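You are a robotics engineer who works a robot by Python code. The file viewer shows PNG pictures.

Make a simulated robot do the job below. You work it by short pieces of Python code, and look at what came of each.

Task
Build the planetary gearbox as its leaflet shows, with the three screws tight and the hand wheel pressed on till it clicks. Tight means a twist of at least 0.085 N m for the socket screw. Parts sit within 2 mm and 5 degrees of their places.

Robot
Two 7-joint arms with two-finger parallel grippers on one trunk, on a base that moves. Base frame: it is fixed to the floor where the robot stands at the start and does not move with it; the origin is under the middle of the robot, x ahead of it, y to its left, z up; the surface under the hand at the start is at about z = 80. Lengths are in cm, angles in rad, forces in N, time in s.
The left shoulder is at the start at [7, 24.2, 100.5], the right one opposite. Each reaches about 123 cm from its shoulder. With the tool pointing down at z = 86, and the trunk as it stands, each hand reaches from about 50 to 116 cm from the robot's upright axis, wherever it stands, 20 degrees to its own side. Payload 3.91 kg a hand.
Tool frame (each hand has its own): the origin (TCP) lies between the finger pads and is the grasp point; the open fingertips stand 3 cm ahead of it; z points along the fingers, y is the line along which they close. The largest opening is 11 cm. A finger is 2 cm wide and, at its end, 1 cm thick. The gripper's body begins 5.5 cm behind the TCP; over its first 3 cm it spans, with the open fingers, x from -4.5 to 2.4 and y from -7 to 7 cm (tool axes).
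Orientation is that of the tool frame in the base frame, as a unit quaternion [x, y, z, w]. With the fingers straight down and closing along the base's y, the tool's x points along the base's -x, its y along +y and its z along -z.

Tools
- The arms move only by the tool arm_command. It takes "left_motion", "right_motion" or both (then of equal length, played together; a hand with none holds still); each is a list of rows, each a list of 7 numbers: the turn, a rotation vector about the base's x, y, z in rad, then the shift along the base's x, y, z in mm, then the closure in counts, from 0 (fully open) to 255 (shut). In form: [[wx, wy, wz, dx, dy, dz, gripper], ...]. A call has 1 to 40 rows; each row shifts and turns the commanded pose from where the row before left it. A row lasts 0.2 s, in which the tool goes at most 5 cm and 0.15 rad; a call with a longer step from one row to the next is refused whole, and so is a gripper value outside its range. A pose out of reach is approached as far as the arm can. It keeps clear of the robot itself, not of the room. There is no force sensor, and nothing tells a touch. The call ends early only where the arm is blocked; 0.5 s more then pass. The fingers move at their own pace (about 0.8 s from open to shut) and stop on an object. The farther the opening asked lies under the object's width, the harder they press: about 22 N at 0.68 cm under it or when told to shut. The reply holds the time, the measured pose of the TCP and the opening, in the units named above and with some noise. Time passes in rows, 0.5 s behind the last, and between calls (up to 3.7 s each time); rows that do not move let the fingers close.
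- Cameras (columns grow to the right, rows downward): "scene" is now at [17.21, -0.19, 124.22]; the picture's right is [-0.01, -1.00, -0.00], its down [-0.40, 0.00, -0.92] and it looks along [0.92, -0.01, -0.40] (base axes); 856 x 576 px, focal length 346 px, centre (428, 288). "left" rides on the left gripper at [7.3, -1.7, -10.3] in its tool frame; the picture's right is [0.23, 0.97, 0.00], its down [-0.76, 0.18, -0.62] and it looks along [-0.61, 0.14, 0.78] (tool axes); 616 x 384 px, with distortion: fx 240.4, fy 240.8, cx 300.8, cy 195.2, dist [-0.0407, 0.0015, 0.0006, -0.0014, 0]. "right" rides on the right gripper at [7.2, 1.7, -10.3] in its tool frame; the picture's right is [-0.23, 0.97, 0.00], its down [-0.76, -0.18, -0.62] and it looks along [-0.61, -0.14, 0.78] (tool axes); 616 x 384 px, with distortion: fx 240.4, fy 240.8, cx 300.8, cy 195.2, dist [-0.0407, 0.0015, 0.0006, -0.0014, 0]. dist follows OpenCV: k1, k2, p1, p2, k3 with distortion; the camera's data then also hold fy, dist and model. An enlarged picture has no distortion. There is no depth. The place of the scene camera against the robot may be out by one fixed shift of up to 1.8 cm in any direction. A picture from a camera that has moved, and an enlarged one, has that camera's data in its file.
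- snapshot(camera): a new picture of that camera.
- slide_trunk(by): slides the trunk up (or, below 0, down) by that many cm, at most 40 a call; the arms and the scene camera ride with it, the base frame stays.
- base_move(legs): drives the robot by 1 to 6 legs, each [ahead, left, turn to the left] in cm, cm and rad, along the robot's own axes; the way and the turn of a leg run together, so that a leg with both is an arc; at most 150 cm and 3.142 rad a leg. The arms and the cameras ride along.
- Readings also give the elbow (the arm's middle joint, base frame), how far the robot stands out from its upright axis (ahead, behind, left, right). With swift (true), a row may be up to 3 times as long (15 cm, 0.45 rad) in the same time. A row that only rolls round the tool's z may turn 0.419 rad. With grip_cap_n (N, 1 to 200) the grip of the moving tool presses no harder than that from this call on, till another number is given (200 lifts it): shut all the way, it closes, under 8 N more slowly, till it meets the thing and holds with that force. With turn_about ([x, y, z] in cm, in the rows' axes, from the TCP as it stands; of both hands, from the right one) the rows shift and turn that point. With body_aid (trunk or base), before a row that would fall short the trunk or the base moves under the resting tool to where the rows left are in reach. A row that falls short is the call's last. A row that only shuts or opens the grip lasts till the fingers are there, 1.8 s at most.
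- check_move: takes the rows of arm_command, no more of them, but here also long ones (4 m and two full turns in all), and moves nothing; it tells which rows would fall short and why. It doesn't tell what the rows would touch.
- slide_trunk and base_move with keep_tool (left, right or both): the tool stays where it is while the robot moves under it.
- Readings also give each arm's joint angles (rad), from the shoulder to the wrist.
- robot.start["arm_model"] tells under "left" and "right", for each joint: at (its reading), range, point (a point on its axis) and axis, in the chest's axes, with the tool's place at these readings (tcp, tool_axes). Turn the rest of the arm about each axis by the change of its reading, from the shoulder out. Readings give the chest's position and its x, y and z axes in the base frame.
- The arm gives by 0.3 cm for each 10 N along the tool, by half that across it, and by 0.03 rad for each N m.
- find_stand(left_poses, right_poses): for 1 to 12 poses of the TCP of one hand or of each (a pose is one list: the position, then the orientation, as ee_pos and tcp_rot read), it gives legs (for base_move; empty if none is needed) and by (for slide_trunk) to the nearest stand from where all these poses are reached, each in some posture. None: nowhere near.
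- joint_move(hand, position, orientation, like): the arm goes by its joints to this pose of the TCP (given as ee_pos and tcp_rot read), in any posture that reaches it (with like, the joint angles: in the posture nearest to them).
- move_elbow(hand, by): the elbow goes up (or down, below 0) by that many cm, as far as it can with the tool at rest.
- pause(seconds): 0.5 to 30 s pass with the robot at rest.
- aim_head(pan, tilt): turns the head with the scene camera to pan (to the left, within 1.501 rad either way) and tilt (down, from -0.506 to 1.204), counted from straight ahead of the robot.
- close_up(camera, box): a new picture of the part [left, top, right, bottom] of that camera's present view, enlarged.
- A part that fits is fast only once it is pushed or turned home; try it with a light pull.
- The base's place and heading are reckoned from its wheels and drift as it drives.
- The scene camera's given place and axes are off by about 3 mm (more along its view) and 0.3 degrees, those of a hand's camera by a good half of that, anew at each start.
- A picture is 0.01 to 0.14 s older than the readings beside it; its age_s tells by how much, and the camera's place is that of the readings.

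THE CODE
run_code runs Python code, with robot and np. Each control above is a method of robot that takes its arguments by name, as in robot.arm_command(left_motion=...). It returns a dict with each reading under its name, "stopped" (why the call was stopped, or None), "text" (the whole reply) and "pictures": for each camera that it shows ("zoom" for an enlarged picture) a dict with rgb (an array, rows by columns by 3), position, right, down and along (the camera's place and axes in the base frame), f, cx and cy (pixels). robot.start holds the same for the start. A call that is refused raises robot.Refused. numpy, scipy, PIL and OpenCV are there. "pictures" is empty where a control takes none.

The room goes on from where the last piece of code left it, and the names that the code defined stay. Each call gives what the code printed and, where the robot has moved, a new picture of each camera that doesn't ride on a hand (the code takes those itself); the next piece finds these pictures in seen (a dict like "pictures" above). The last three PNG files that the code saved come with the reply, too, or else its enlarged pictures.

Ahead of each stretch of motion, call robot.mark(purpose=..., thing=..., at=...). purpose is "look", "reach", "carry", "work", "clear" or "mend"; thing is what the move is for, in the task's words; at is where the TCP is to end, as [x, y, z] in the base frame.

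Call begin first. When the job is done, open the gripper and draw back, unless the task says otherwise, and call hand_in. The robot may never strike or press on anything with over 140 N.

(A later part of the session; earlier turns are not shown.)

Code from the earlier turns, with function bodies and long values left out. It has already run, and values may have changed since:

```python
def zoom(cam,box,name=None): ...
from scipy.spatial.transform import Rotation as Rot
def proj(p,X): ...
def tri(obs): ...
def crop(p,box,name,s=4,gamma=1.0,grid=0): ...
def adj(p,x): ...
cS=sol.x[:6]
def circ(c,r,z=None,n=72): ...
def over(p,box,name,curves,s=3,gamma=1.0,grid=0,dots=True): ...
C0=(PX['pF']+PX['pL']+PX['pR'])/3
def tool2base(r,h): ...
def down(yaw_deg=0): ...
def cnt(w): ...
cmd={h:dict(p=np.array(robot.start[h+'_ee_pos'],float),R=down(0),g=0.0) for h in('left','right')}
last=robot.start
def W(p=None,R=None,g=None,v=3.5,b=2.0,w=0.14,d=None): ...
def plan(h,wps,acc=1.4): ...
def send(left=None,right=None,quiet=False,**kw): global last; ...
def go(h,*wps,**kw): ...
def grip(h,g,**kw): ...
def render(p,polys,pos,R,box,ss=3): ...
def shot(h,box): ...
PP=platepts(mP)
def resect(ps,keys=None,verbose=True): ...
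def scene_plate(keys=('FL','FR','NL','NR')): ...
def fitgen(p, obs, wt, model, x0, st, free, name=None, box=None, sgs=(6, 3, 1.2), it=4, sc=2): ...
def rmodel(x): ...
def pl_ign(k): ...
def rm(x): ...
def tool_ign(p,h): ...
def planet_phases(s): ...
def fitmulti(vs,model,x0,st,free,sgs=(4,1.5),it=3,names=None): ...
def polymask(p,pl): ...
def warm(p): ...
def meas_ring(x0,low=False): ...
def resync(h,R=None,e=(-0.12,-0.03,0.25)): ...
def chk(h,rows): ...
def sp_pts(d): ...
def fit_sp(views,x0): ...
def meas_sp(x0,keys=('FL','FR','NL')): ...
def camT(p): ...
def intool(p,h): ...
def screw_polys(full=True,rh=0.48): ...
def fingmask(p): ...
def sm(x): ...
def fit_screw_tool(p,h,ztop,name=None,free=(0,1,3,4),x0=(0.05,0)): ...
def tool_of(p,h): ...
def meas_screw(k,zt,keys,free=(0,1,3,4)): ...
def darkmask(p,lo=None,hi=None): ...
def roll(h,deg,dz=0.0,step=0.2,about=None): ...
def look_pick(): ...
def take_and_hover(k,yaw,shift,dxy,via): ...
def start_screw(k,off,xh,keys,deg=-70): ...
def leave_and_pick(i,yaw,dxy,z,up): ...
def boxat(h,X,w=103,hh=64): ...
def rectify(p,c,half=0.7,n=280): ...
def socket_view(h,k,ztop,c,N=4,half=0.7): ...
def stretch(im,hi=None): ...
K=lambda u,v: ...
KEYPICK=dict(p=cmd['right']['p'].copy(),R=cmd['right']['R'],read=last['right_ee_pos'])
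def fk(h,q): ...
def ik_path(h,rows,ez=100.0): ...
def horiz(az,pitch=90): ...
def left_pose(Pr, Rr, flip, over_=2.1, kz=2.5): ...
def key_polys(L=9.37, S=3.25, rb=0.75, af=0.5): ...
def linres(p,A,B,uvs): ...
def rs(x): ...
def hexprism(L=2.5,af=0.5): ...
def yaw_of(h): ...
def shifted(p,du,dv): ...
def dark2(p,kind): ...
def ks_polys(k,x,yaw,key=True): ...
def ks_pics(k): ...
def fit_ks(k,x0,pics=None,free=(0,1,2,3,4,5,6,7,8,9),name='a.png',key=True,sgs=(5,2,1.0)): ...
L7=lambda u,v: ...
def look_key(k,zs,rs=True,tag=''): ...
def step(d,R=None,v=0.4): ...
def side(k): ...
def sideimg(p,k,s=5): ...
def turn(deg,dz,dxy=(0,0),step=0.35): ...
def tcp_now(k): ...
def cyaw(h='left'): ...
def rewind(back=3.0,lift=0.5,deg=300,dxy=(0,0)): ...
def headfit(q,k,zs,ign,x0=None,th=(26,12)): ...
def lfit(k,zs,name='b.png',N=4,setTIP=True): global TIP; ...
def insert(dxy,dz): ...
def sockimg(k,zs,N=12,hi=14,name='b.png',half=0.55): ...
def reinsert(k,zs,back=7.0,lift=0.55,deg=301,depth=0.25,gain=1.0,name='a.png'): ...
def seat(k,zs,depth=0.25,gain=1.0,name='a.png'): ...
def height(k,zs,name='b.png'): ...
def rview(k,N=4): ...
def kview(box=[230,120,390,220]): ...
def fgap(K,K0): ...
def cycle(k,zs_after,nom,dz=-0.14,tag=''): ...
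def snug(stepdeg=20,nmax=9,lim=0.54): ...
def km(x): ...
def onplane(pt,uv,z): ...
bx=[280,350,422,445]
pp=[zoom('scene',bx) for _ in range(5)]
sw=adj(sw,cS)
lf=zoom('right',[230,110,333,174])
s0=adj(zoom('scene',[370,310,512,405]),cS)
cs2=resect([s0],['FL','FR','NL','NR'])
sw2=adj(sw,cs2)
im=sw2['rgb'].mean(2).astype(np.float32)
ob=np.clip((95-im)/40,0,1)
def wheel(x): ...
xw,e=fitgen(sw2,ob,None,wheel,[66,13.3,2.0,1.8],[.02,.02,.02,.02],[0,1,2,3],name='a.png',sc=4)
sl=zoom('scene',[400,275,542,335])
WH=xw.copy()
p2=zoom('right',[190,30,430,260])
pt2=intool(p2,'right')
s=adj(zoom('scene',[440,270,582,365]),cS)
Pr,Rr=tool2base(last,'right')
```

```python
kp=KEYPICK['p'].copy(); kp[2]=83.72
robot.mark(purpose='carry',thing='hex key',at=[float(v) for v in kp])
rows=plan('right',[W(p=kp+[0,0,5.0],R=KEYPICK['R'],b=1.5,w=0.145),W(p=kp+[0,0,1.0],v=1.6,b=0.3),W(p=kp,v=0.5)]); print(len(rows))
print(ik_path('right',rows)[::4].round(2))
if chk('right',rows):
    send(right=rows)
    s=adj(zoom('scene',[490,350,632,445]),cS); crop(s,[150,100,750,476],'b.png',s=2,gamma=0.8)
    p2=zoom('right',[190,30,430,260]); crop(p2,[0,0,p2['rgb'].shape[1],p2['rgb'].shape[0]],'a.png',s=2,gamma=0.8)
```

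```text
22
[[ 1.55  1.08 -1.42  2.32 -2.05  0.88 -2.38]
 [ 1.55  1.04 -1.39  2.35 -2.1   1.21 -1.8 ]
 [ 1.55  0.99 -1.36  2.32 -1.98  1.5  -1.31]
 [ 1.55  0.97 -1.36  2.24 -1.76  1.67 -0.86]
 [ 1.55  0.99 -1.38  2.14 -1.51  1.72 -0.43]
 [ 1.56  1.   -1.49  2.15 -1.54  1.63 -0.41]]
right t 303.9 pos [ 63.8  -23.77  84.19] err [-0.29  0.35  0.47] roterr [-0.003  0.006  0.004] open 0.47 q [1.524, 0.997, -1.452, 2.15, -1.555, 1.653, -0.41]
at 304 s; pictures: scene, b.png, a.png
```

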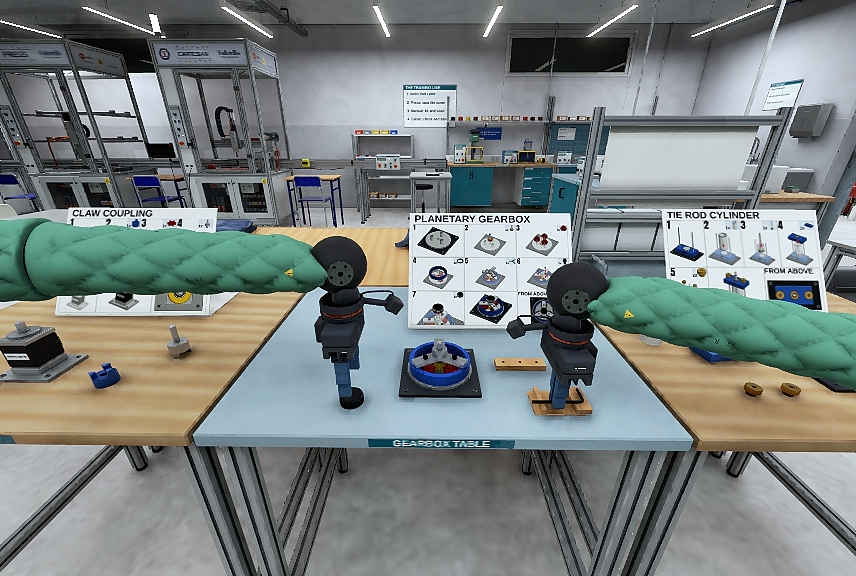

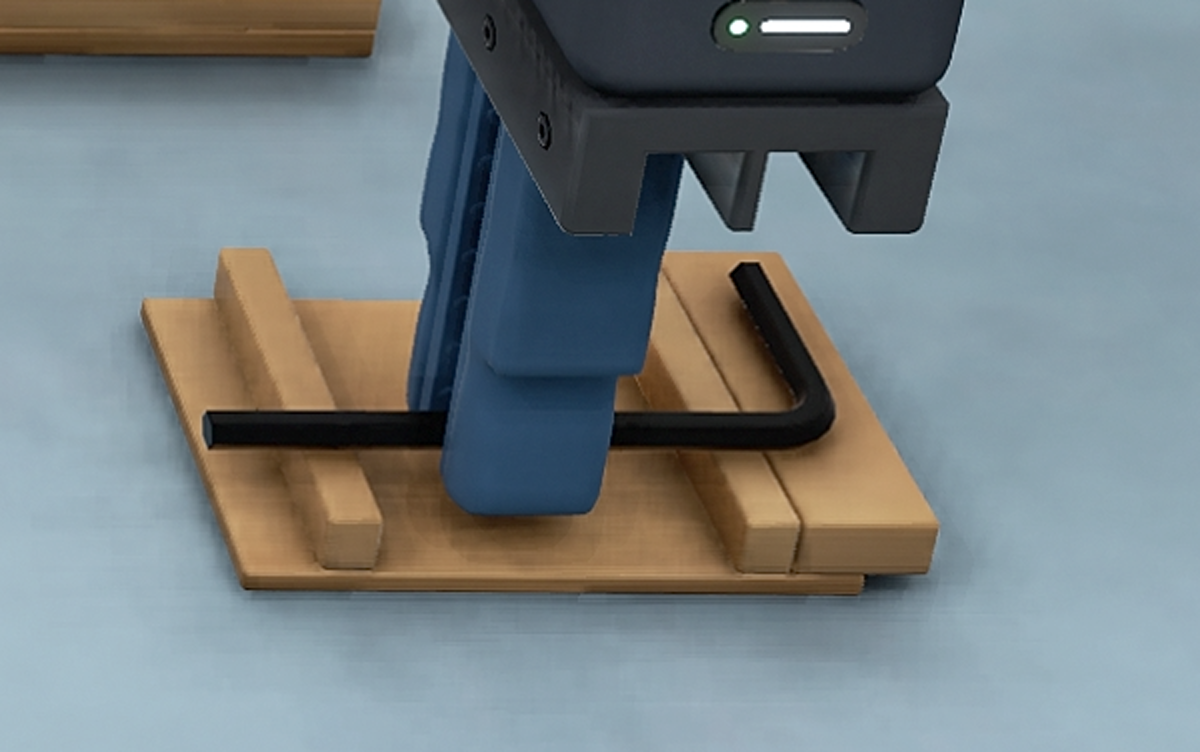

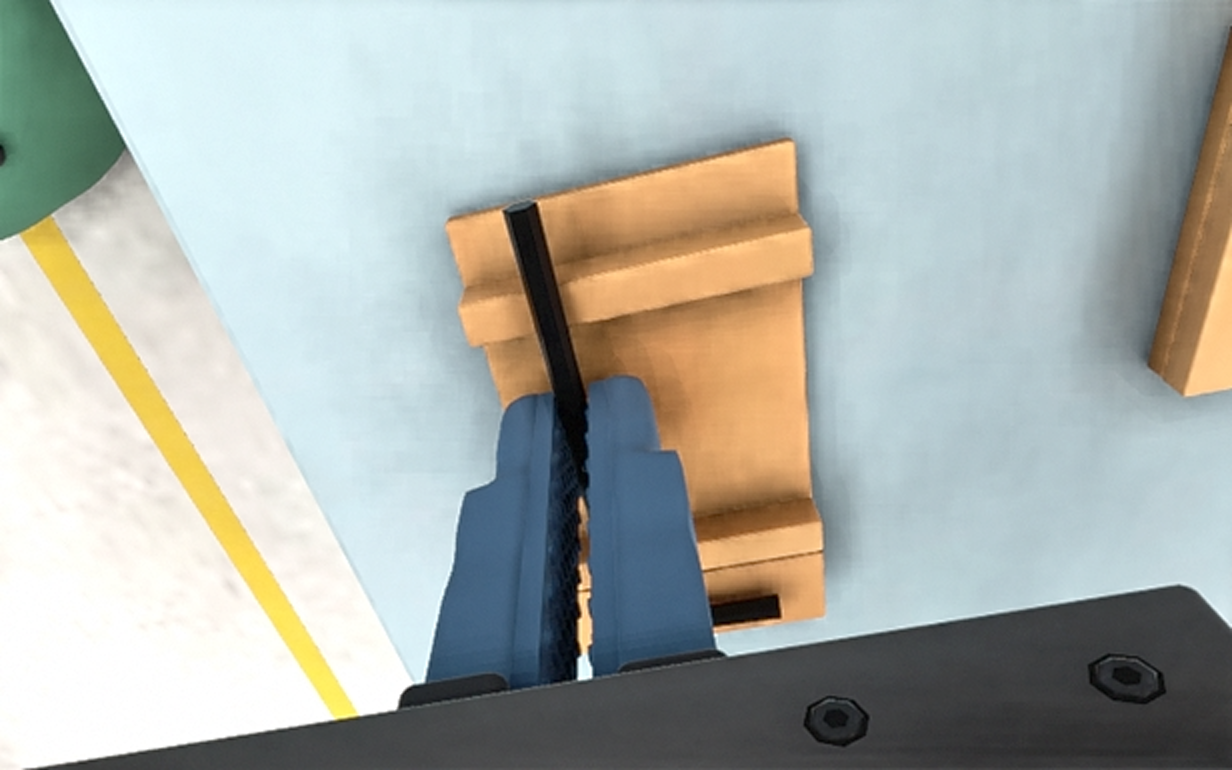

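```python
print(proj(s,np.array([[63.85,-19.67,81.3],[63.85,-29.0,81.3],[67.1,-29.0,81.3]])))
print('seen free end',(210/2+150,430/2+100),'short end',(745/2+150,268/2+100))
# triangulate the free end with the right camera, tied to the rack's near corner
u_r=(521/2-0.25,208/2-0.25); u_s=(210/2+150-0.25,430/2+100-0.25)
try:
    print('end',tri([p2,s],[u_r,u_s]))
    print('rail near top corner',tri([p2,s],[(463/2,310/2),(326/2+150,521/2+100)]),tri([p2,s],[(810/2,229/2),(221/2+150,250/2+100)]))
except Exception as e: print(e)
```

```text
[[255.839 315.474]
 [569.413 313.74 ]
 [524.988 240.571]]
seen free end (255.0, 315.0) short end (522.5, 234.0)
tri() takes 1 positional argument but 2 were given
at 304 s; pictures: none, as the robot has not moved
```

```python
print('end',tri([(p2,*u_r),(s,*u_s)]))
print('short end',tri([(p2,778/2,607/2),(s,745/2+150,268/2+100)]))
print('rail corners',tri([(p2,463/2,290/2),(s,326/2+150,521/2+100)]),tri([(p2,810/2,229/2),(s,221/2+150,250/2+100)]))
print('far block corner',tri([(p2,824/2,617/2),(s,777/2+150,253/2+100)]))
```

```text
end (array([ 63.811, -19.668,  81.367]), [0.047446491244340555, 0.047446491244349936])
short end (array([ 66.985, -28.852,  81.705]), [0.063940776475375, 0.06394077647537783])
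rail corners (array([ 62.377, -20.923,  80.933]), [0.033705684172988186, 0.03370568417298823]) (array([ 68.301, -21.195,  80.974]), [0.053675703409638745, 0.053675703409632555])
far block corner (array([ 68.039, -29.905,  81.152]), [0.09764899538686754, 0.09764899538686504])
at 304 s; pictures: none, as the robot has not moved
```

```python
r=send(right=[[0,0,0,0,0,-1.0,255],[0,0,0,0,0,-0.8,255]])
robot.mark(purpose='clear',thing='hex key',at=[59.0,-29.0,97.0])
r=grip('right',cnt(2.5))
if last['right_opening']>2:
    p0=cmd['right']['p'].copy()
    rows=plan('right',[W(p=p0+[0,0,3.5],v=1.5,b=1.5),W(p=[59,-29,97],g=cnt(6),v=3)])
    if chk('right',rows): send(right=rows)
s=adj(zoom('scene',[490,350,632,445]),cS); over(s,[150,100,750,476],'b.png',[np.array([[63.85,-19.67,81.3],[63.85,-29.0,81.3],[67.1,-29.0,81.3]])],s=2,gamma=0.8)
wl=shot('left',[130,10,470,222]); crop(wl,[0,0,616,384],'a.png',s=2,gamma=0.7);
```

```text
right t 304.5 pos [ 63.8  -23.77  84.18] err [-0.29  0.35  0.64] roterr [-0.004  0.004  0.004] open 0.47 q [1.524, 0.997, -1.452, 2.152, -1.557, 1.653, -0.408]
right t 305.3 pos [ 63.73 -23.73  83.82] err [-0.36  0.39  0.28] roterr [-0.003  0.003  0.004] open 2.48 q [1.52, 0.997, -1.454, 2.154, -1.56, 1.649, -0.408]
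right t 307.7 pos [ 58.7  -28.62  97.38] err [-0.3   0.38  0.38] roterr [0.004 0.001 0.004] open 5.93 q [1.703, 1.107, -1.356, 2.21, -1.325, 1.794, -0.428]
at 308 s; pictures: scene, b.png, a.png
```

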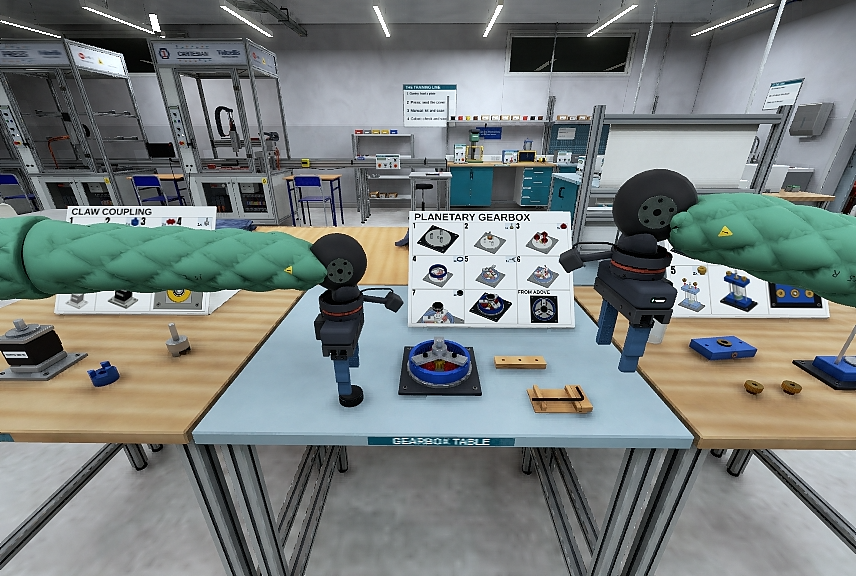

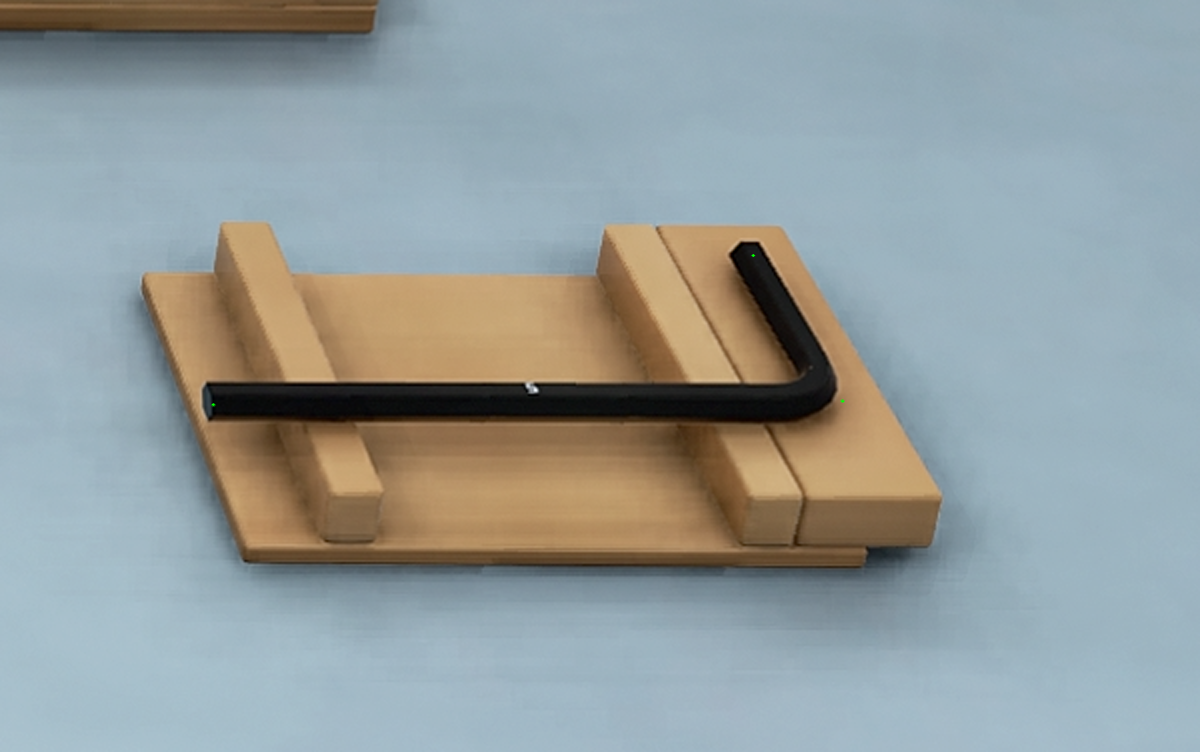

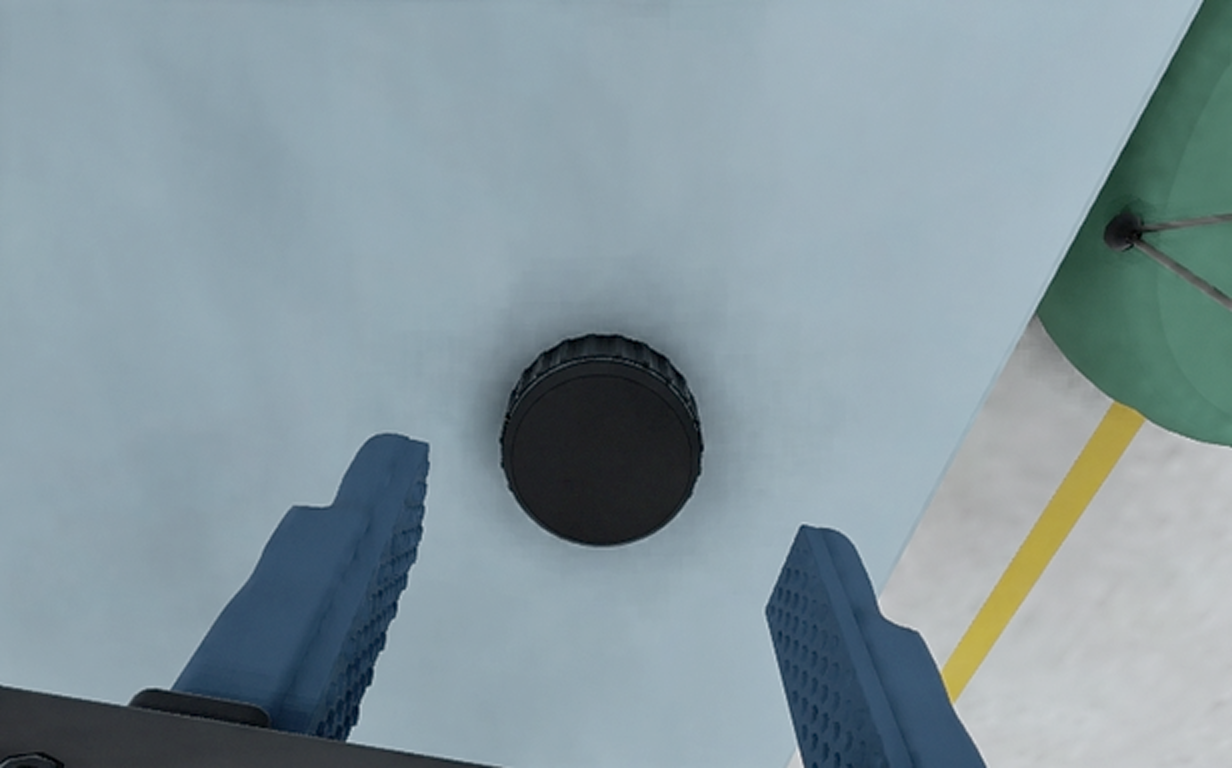

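```python
def wheel_polys(r=WH[2],h=WH[3]): return [np.vstack([circ([0,0,0],r,n=48),circ([0,0,h-0.35],r,n=48),circ([0,0,h-0.2],r-0.08,n=48),circ([0,0,h],r-0.28,n=48)])]
z=shot('left',[222,80,372,174]); Pt,Rt=tool_of(z,'left'); im=np.asarray(z['rgb']).astype(np.float32)
g=im.max(2); print(np.percentile(g,[2,10,30,60]))
ob=np.clip((75-g)/30,0,1)
x,e=fitgen(z,ob,None,lambda x:(wheel_polys(),np.array(x[:3]),Rot.identity()),[WH[0],WH[1],79.9],[.02,.02,.04],[0,1,2],name='a.png',sc=2); print(x,e,'tool',Pt,'wheel-tool',x-Pt)
x2,e=fitgen(z,ob,None,lambda x:(wheel_polys(),np.array(x[:3]),Rot.identity()),[WH[0],WH[1],79.9],[.02,.02,.04],[0,1]); print(x2,e,'wheel-tool',x2-Pt)
```

```text
[ 15.  17.  85. 156.]
[66.138 13.113 79.81 ] 41.19617462158203 tool [65.985 12.975 87.748] wheel-tool [ 0.152  0.138 -7.938]
[66.145 13.078 79.9  ] 54.76576232910156 wheel-tool [ 0.159  0.103 -7.848]
at 308 s; pictures: a.png
```

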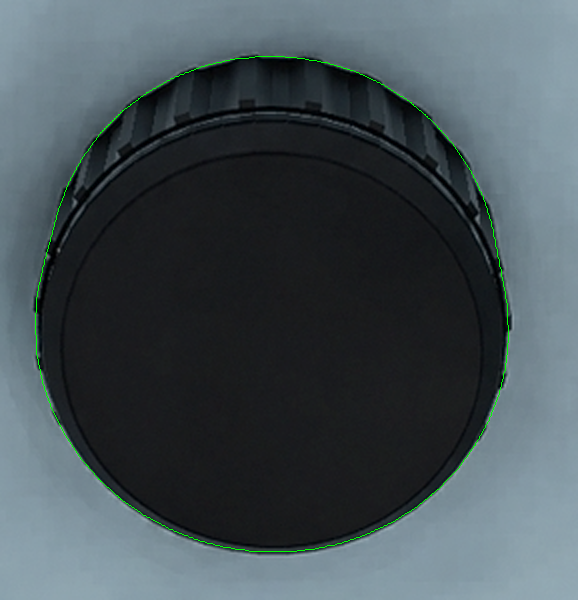

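```python
tg=cmd['left']['p']+[0.14,0.10,-4.46]
robot.mark(purpose='reach',thing='hand wheel',at=[66.0,13.05,83.3])
rows=plan('left',[W(p=tg+[0,0,1.2],v=1.5,b=0.4,g=cnt(5.8)),W(p=tg,v=0.7,g=cnt(5.4))])
if chk('left',rows):
    send(left=rows); grip('left',255)
    z=shot('left',[205,95,405,220]); crop(z,[0,0,616,384],'a.png',s=2,gamma=0.6)
    s=adj(zoom('scene',[280,350,422,445]),cS); crop(s,[280,100,560,380],'b.png',s=3,gamma=0.6)
```

```text
left t 309.3 pos [66.08 13.15 83.16] err [-0.493 -0.034  0.02 ] roterr [ 0.001 -0.001 -0.003] open 5.82 q [1.845, 0.768, -1.85, 2.079, -1.449, 1.4, -0.3]
left t 310.2 pos [66.09 13.18 83.16] err [-0.483 -0.004  0.02 ] roterr [ 0.004  0.001 -0.006] open 4.31 q [1.845, 0.768, -1.85, 2.077, -1.447, 1.403, -0.302]
at 310 s; pictures: scene, a.png, b.png
```

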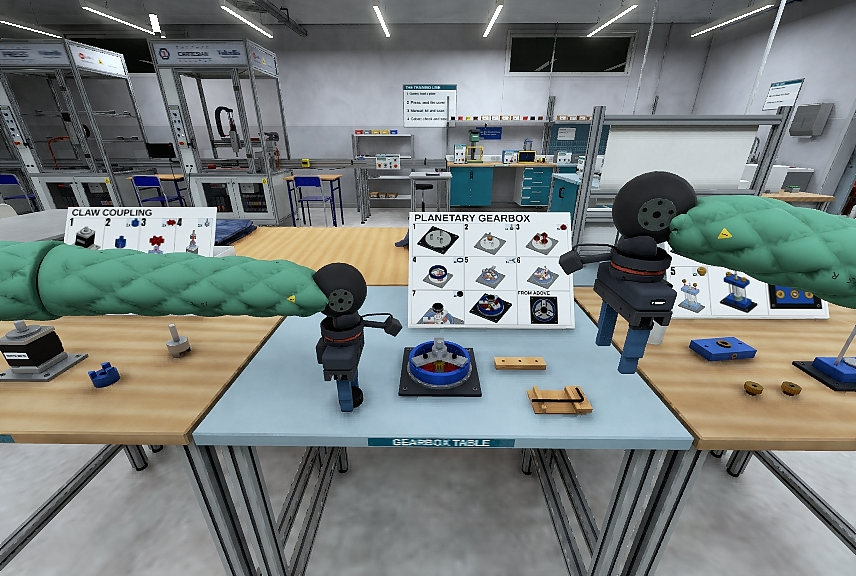

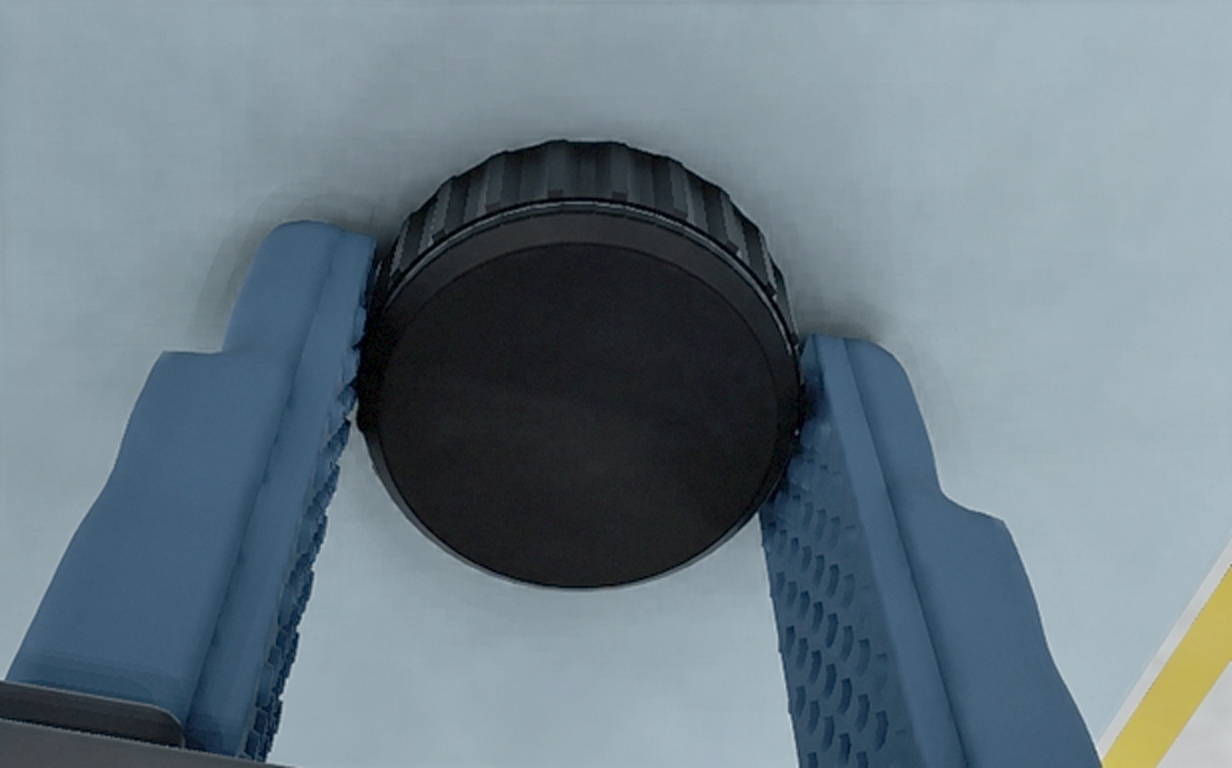

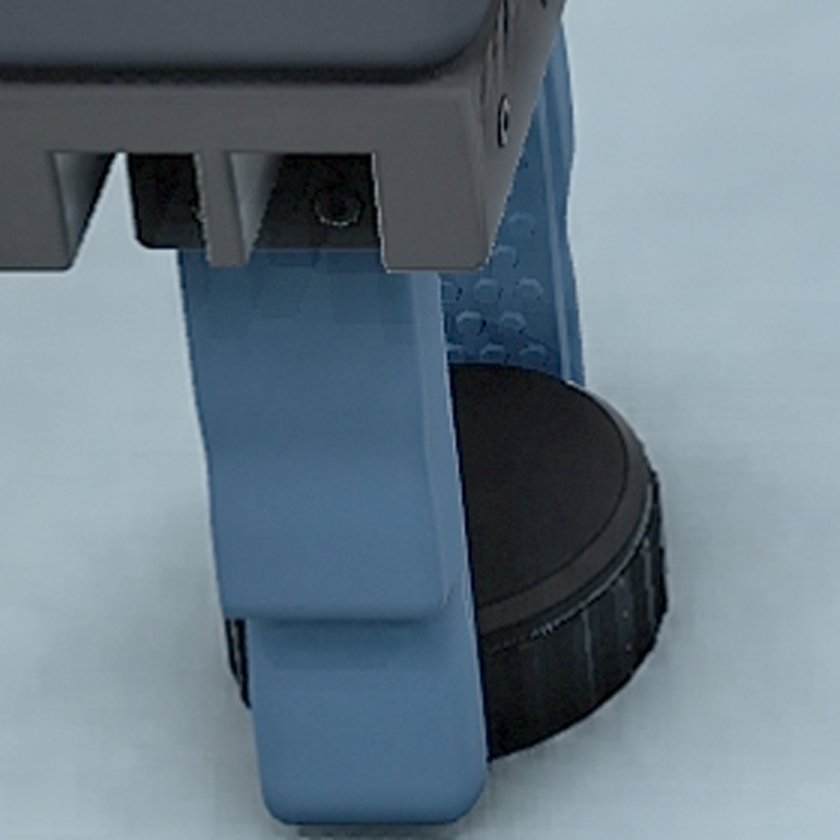

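```python
def wheel_in_tool(zb=3.38,name='a.png',free=(0,1)):
    z=intool(zoom('left',[205,95,405,220]),'left'); im=np.asarray(z['rgb']).astype(np.float32); g=im.max(2); ob=np.clip((62-g)/24,0,1)
    R0=Rot.from_euler('x',180,degrees=True); H,Wd=g.shape; w=last['left_opening']
    fp=[np.array([[x,s*y,zz] for x in(-1.15,1.15) for y in(w/2-0.15,w/2+2) for zz in(-4,3.2)]) for s in(1,-1)]
    wt=1-(render(z,fp,np.zeros(3),Rot.identity(),[0,0,Wd,H])>0)
    x,e=fitgen(z,ob,wt.astype(np.float32),lambda x:(wheel_polys(),np.array(x[:3]),R0),[0,0,zb],[.01,.01,.02],list(free),name=name,sc=2); return x,e
WT,e=wheel_in_tool(); print(WT,e, wheel_in_tool(free=(0,1,2),name=None))
off=down(90).apply([WT[0],WT[1],0])
tg=np.array([C0[0]+0.58-off[0],C0[1]+0.06-off[1],91.05]); p0=cmd['left']['p'].copy(); print(tg)
robot.mark(purpose='carry',thing='hand wheel',at=[74.5,-3.5,91.1])
rows=plan('left',[W(p=p0+[0,0,5],v=2.2,b=2.5),W(p=p0+[3,-5.5,9.6],b=3,v=3.2),W(p=tg+[0,0,1.6],b=1.0,v=3),W(p=tg,v=0.7)])
if abs(WT[0])<0.4 and chk('left',rows):
    send(left=rows)
    wl=shot('left',[130,10,470,222]); crop(wl,[0,0,616,384],'b.png',s=2,gamma=0.7)
```

```text
[ 0.187 -0.003  3.38 ] 43.91786193847656 (array([0.149, 0.004, 3.456]), 33.53871536254883)
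[75.084 -3.249 91.05 ]
left t 313.1 pos [74.43 -3.4  91.25] err [-0.654 -0.151  0.2  ] roterr [ 0.004  0.001 -0.006] open 4.31 q [1.878, 0.428, -1.758, 1.744, -1.314, 1.47, -0.297]
at 313 s; pictures: scene, a.png, b.png
```

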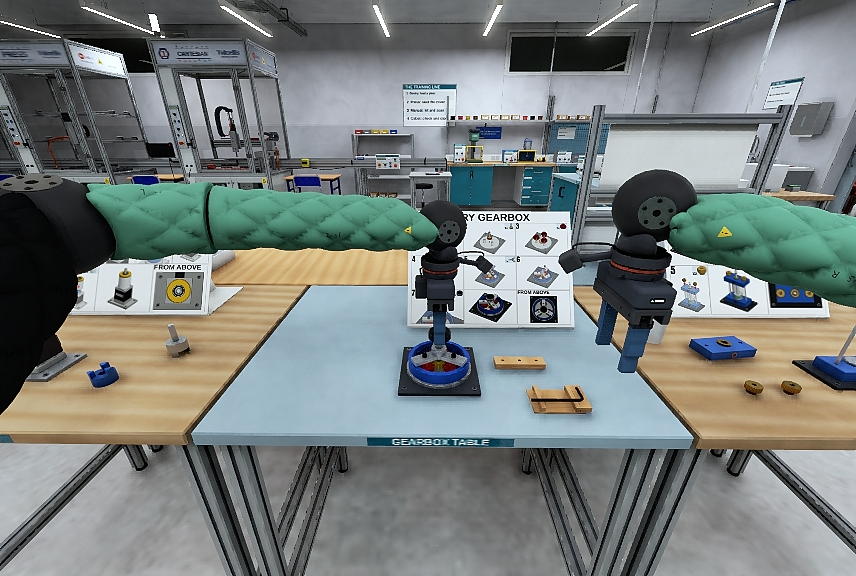

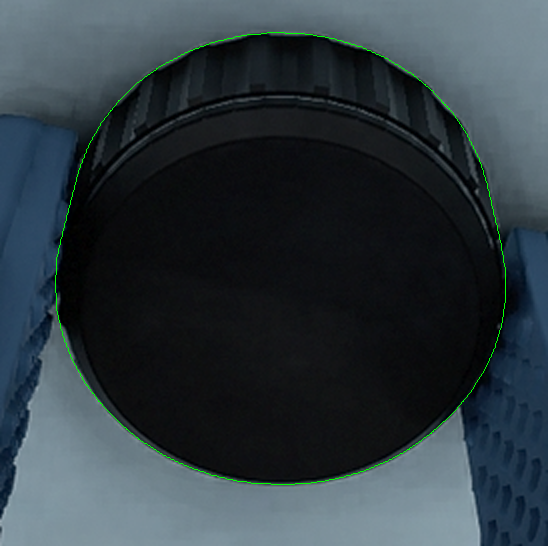

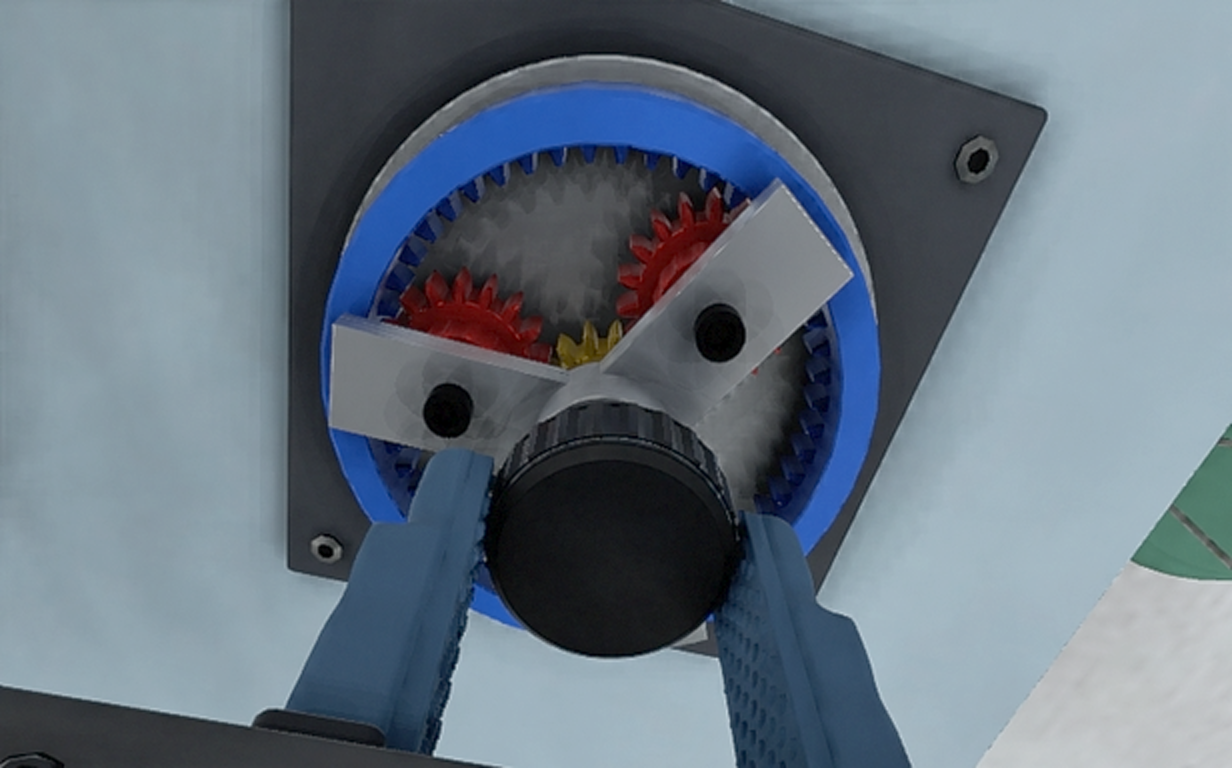

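```python
def wheel_pose(name='a.png'):
    wl=shot('left',[130,10,470,222]); c=resect([wl],['NL','NR','FR','FL'],verbose=False); q=adj(wl,c); Pt,Rt=tool_of(q,'left')
    # screw heads as a local check
    g=np.asarray(q['rgb']).astype(np.float32).max(2); ob=np.clip((60-g)/30,0,1); hs=[]
    for k in('pF','pR'):
        m=lambda x:([np.vstack([circ([0,0,-0.04],0.48,n=24),circ([0,0,0],0.44,n=24),circ([0,0,-0.6],0.48,n=24)])],np.array([x[0],x[1],85.03]),Rot.identity())
        uv=proj(q,np.r_[PP[k][:2],84.8])[0]; box=[int(uv[0])-19,int(uv[1])-19,int(uv[0])+19,int(uv[1])+19]
        hs.append(fitgen(q,ob,None,m,PP[k][:2],[.01,.01],[0,1],box=box,sgs=(2,1))[0]-PP[k][:2])
    wc=Pt+Rt.apply(WT); print('heads-pin',hs,'wheel bottom centre - C0',wc[:2]-C0[:2],'z %.3f'%wc[2],'TCP z %.3f'%Pt[2],'tilt',Rt.apply([0,0,1])[:2])
    over(q,[150,60,480,340],name,[circ(wc,WH[2],n=48),circ(PP['pF'],0.48,85.0,16),circ(PP['pR'],0.48,85.0,16),circ(C0,1.5,85.65,48)],s=3,gamma=0.6)
    return wc
def wheel_scene(wc,name='b.png'):
    bx=[385,300,492,372]; s0=adj(zoom('scene',[370,310,512,405]),cS); c=resect([s0],['FL','FR','NL','NR'],verbose=False)
    pp=[zoom('scene',bx) for _ in range(4)]; s=dict(pp[0]); s['rgb']=np.mean([np.asarray(x['rgb'],float) for x in pp],0); s=adj(adj(s,cS),c)
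    u,v=proj(s,np.r_[C0[:2],87.0])[0].astype(int)
    over(s,[u-130,v-150,u+130,v+110],name,[circ(wc,WH[2],n=48),circ(wc+[0,0,WH[3]],WH[2]-0.28,n=48),circ(C0,0.6,87.05,24),circ(C0,1.5,85.65,48)],s=4,gamma=0.55); return s
WT2,e=wheel_in_tool(name=None,free=(0,1,2)); print(WT2,e)
WT=np.array([0.165,0.0,3.42])
wc=wheel_pose(); s=wheel_scene(wc)
```

```text
[0.156 0.008 3.452] 553.7105712890625
heads-pin [array([-0.039, -0.025]), array([ 0.069, -0.009])] wheel bottom centre - C0 [-0.174 -0.047] z 87.901 TCP z 91.322 tilt [-0.003  0.004]
at 313 s; pictures: a.png, b.png
```

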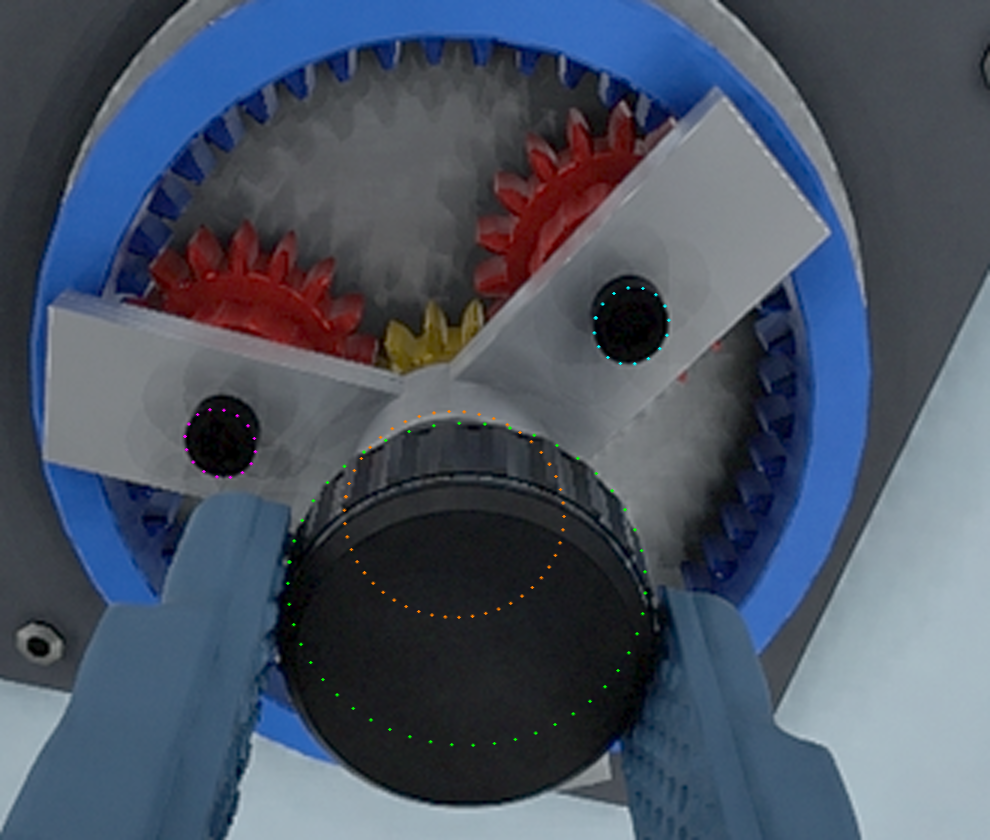

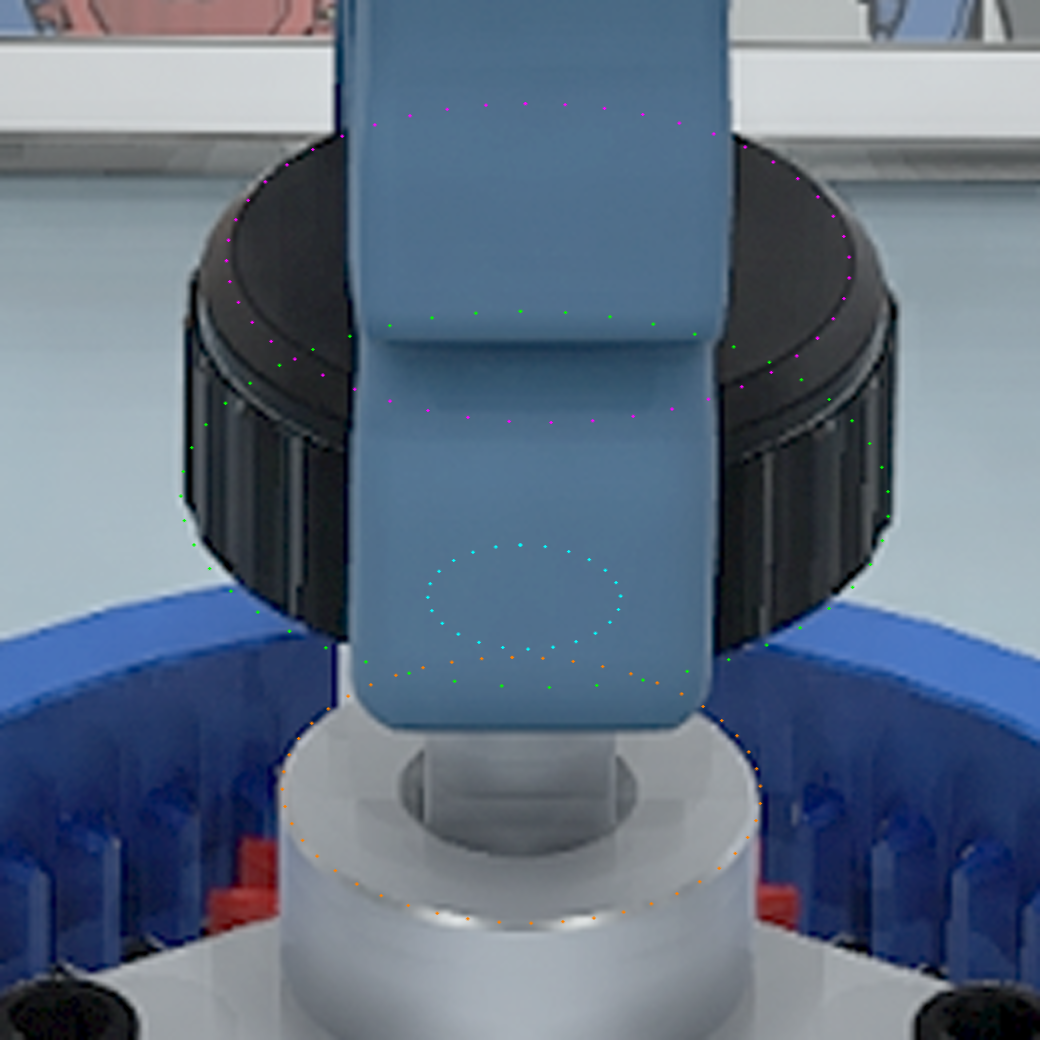

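```python
r=go('left',W(d=[0.17,0.07,-0.58],v=0.35))
wc=wheel_pose(); s=wheel_scene(wc)
```

```text
left t 313.8 pos [74.89 -3.28 90.66] err [-0.364 -0.101  0.19 ] roterr [ 0.006  0.    -0.006] open 4.31 q [1.869, 0.428, -1.761, 1.738, -1.319, 1.466, -0.304]
heads-pin [array([-0.112, -0.025]), array([ 0.018, -0.008])] wheel bottom centre - C0 [0.189 0.088] z 87.262 TCP z 90.682 tilt [-0.002  0.004]
at 314 s; pictures: scene, a.png, b.png
```

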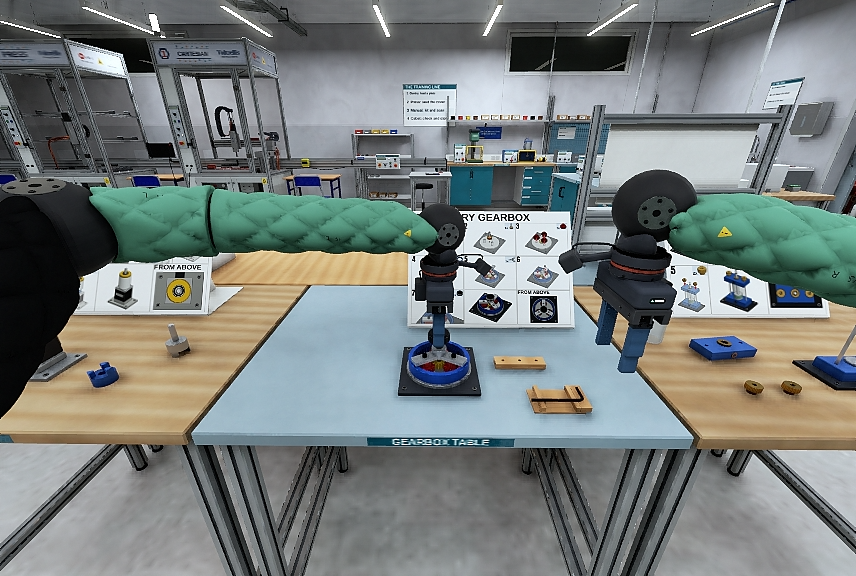

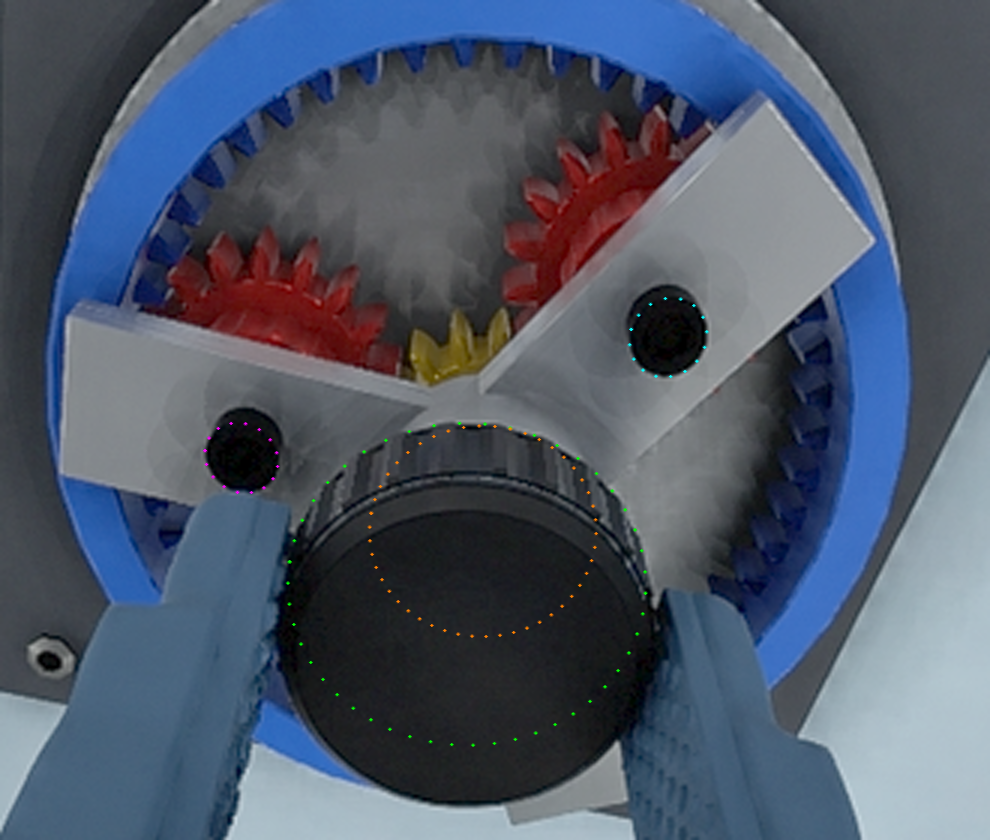

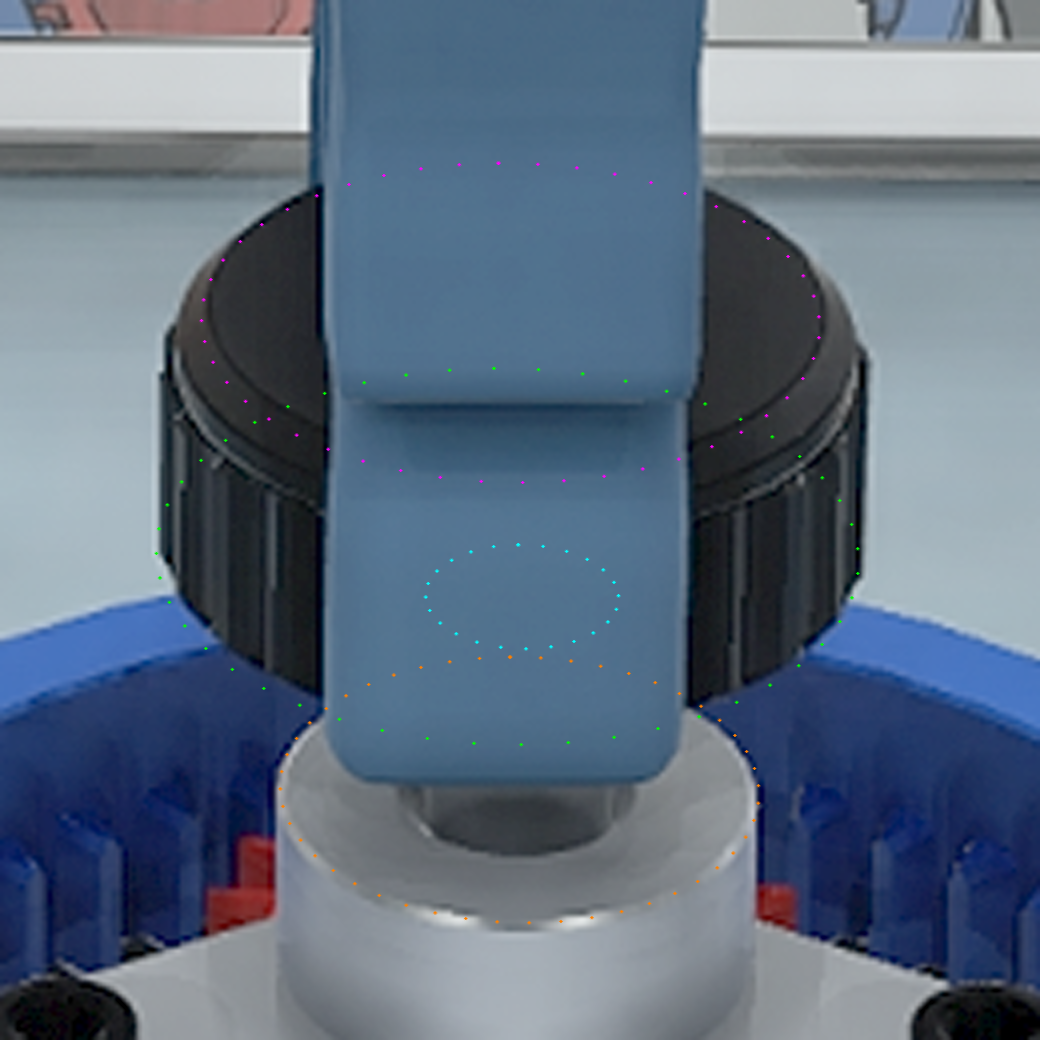

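```python
robot.mark(purpose='work',thing='hand wheel',at=[74.5,-3.4,89.3])
r=go('left',W(d=[-0.14,-0.05,0],v=0.3,b=0.03),W(d=[0,0,-0.55],v=0.3))
wc=wheel_pose(); s=wheel_scene(wc); print(wheel_in_tool(name=None,free=(0,1,2)))
```

```text
left t 314.8 pos [74.62 -3.42 90.08] err [-0.494 -0.191  0.16 ] roterr [ 0.004  0.001 -0.006] open 4.31 q [1.871, 0.428, -1.773, 1.745, -1.321, 1.452, -0.298]
heads-pin [array([-0.097, -0.134]), array([0.051, 0.002])] wheel bottom centre - C0 [-0.047  0.047] z 86.664 TCP z 90.085 tilt [-0.002  0.003]
(array([ 0.198, -0.012,  3.405]), 518.1258544921875)
at 315 s; pictures: scene, a.png, b.png
```

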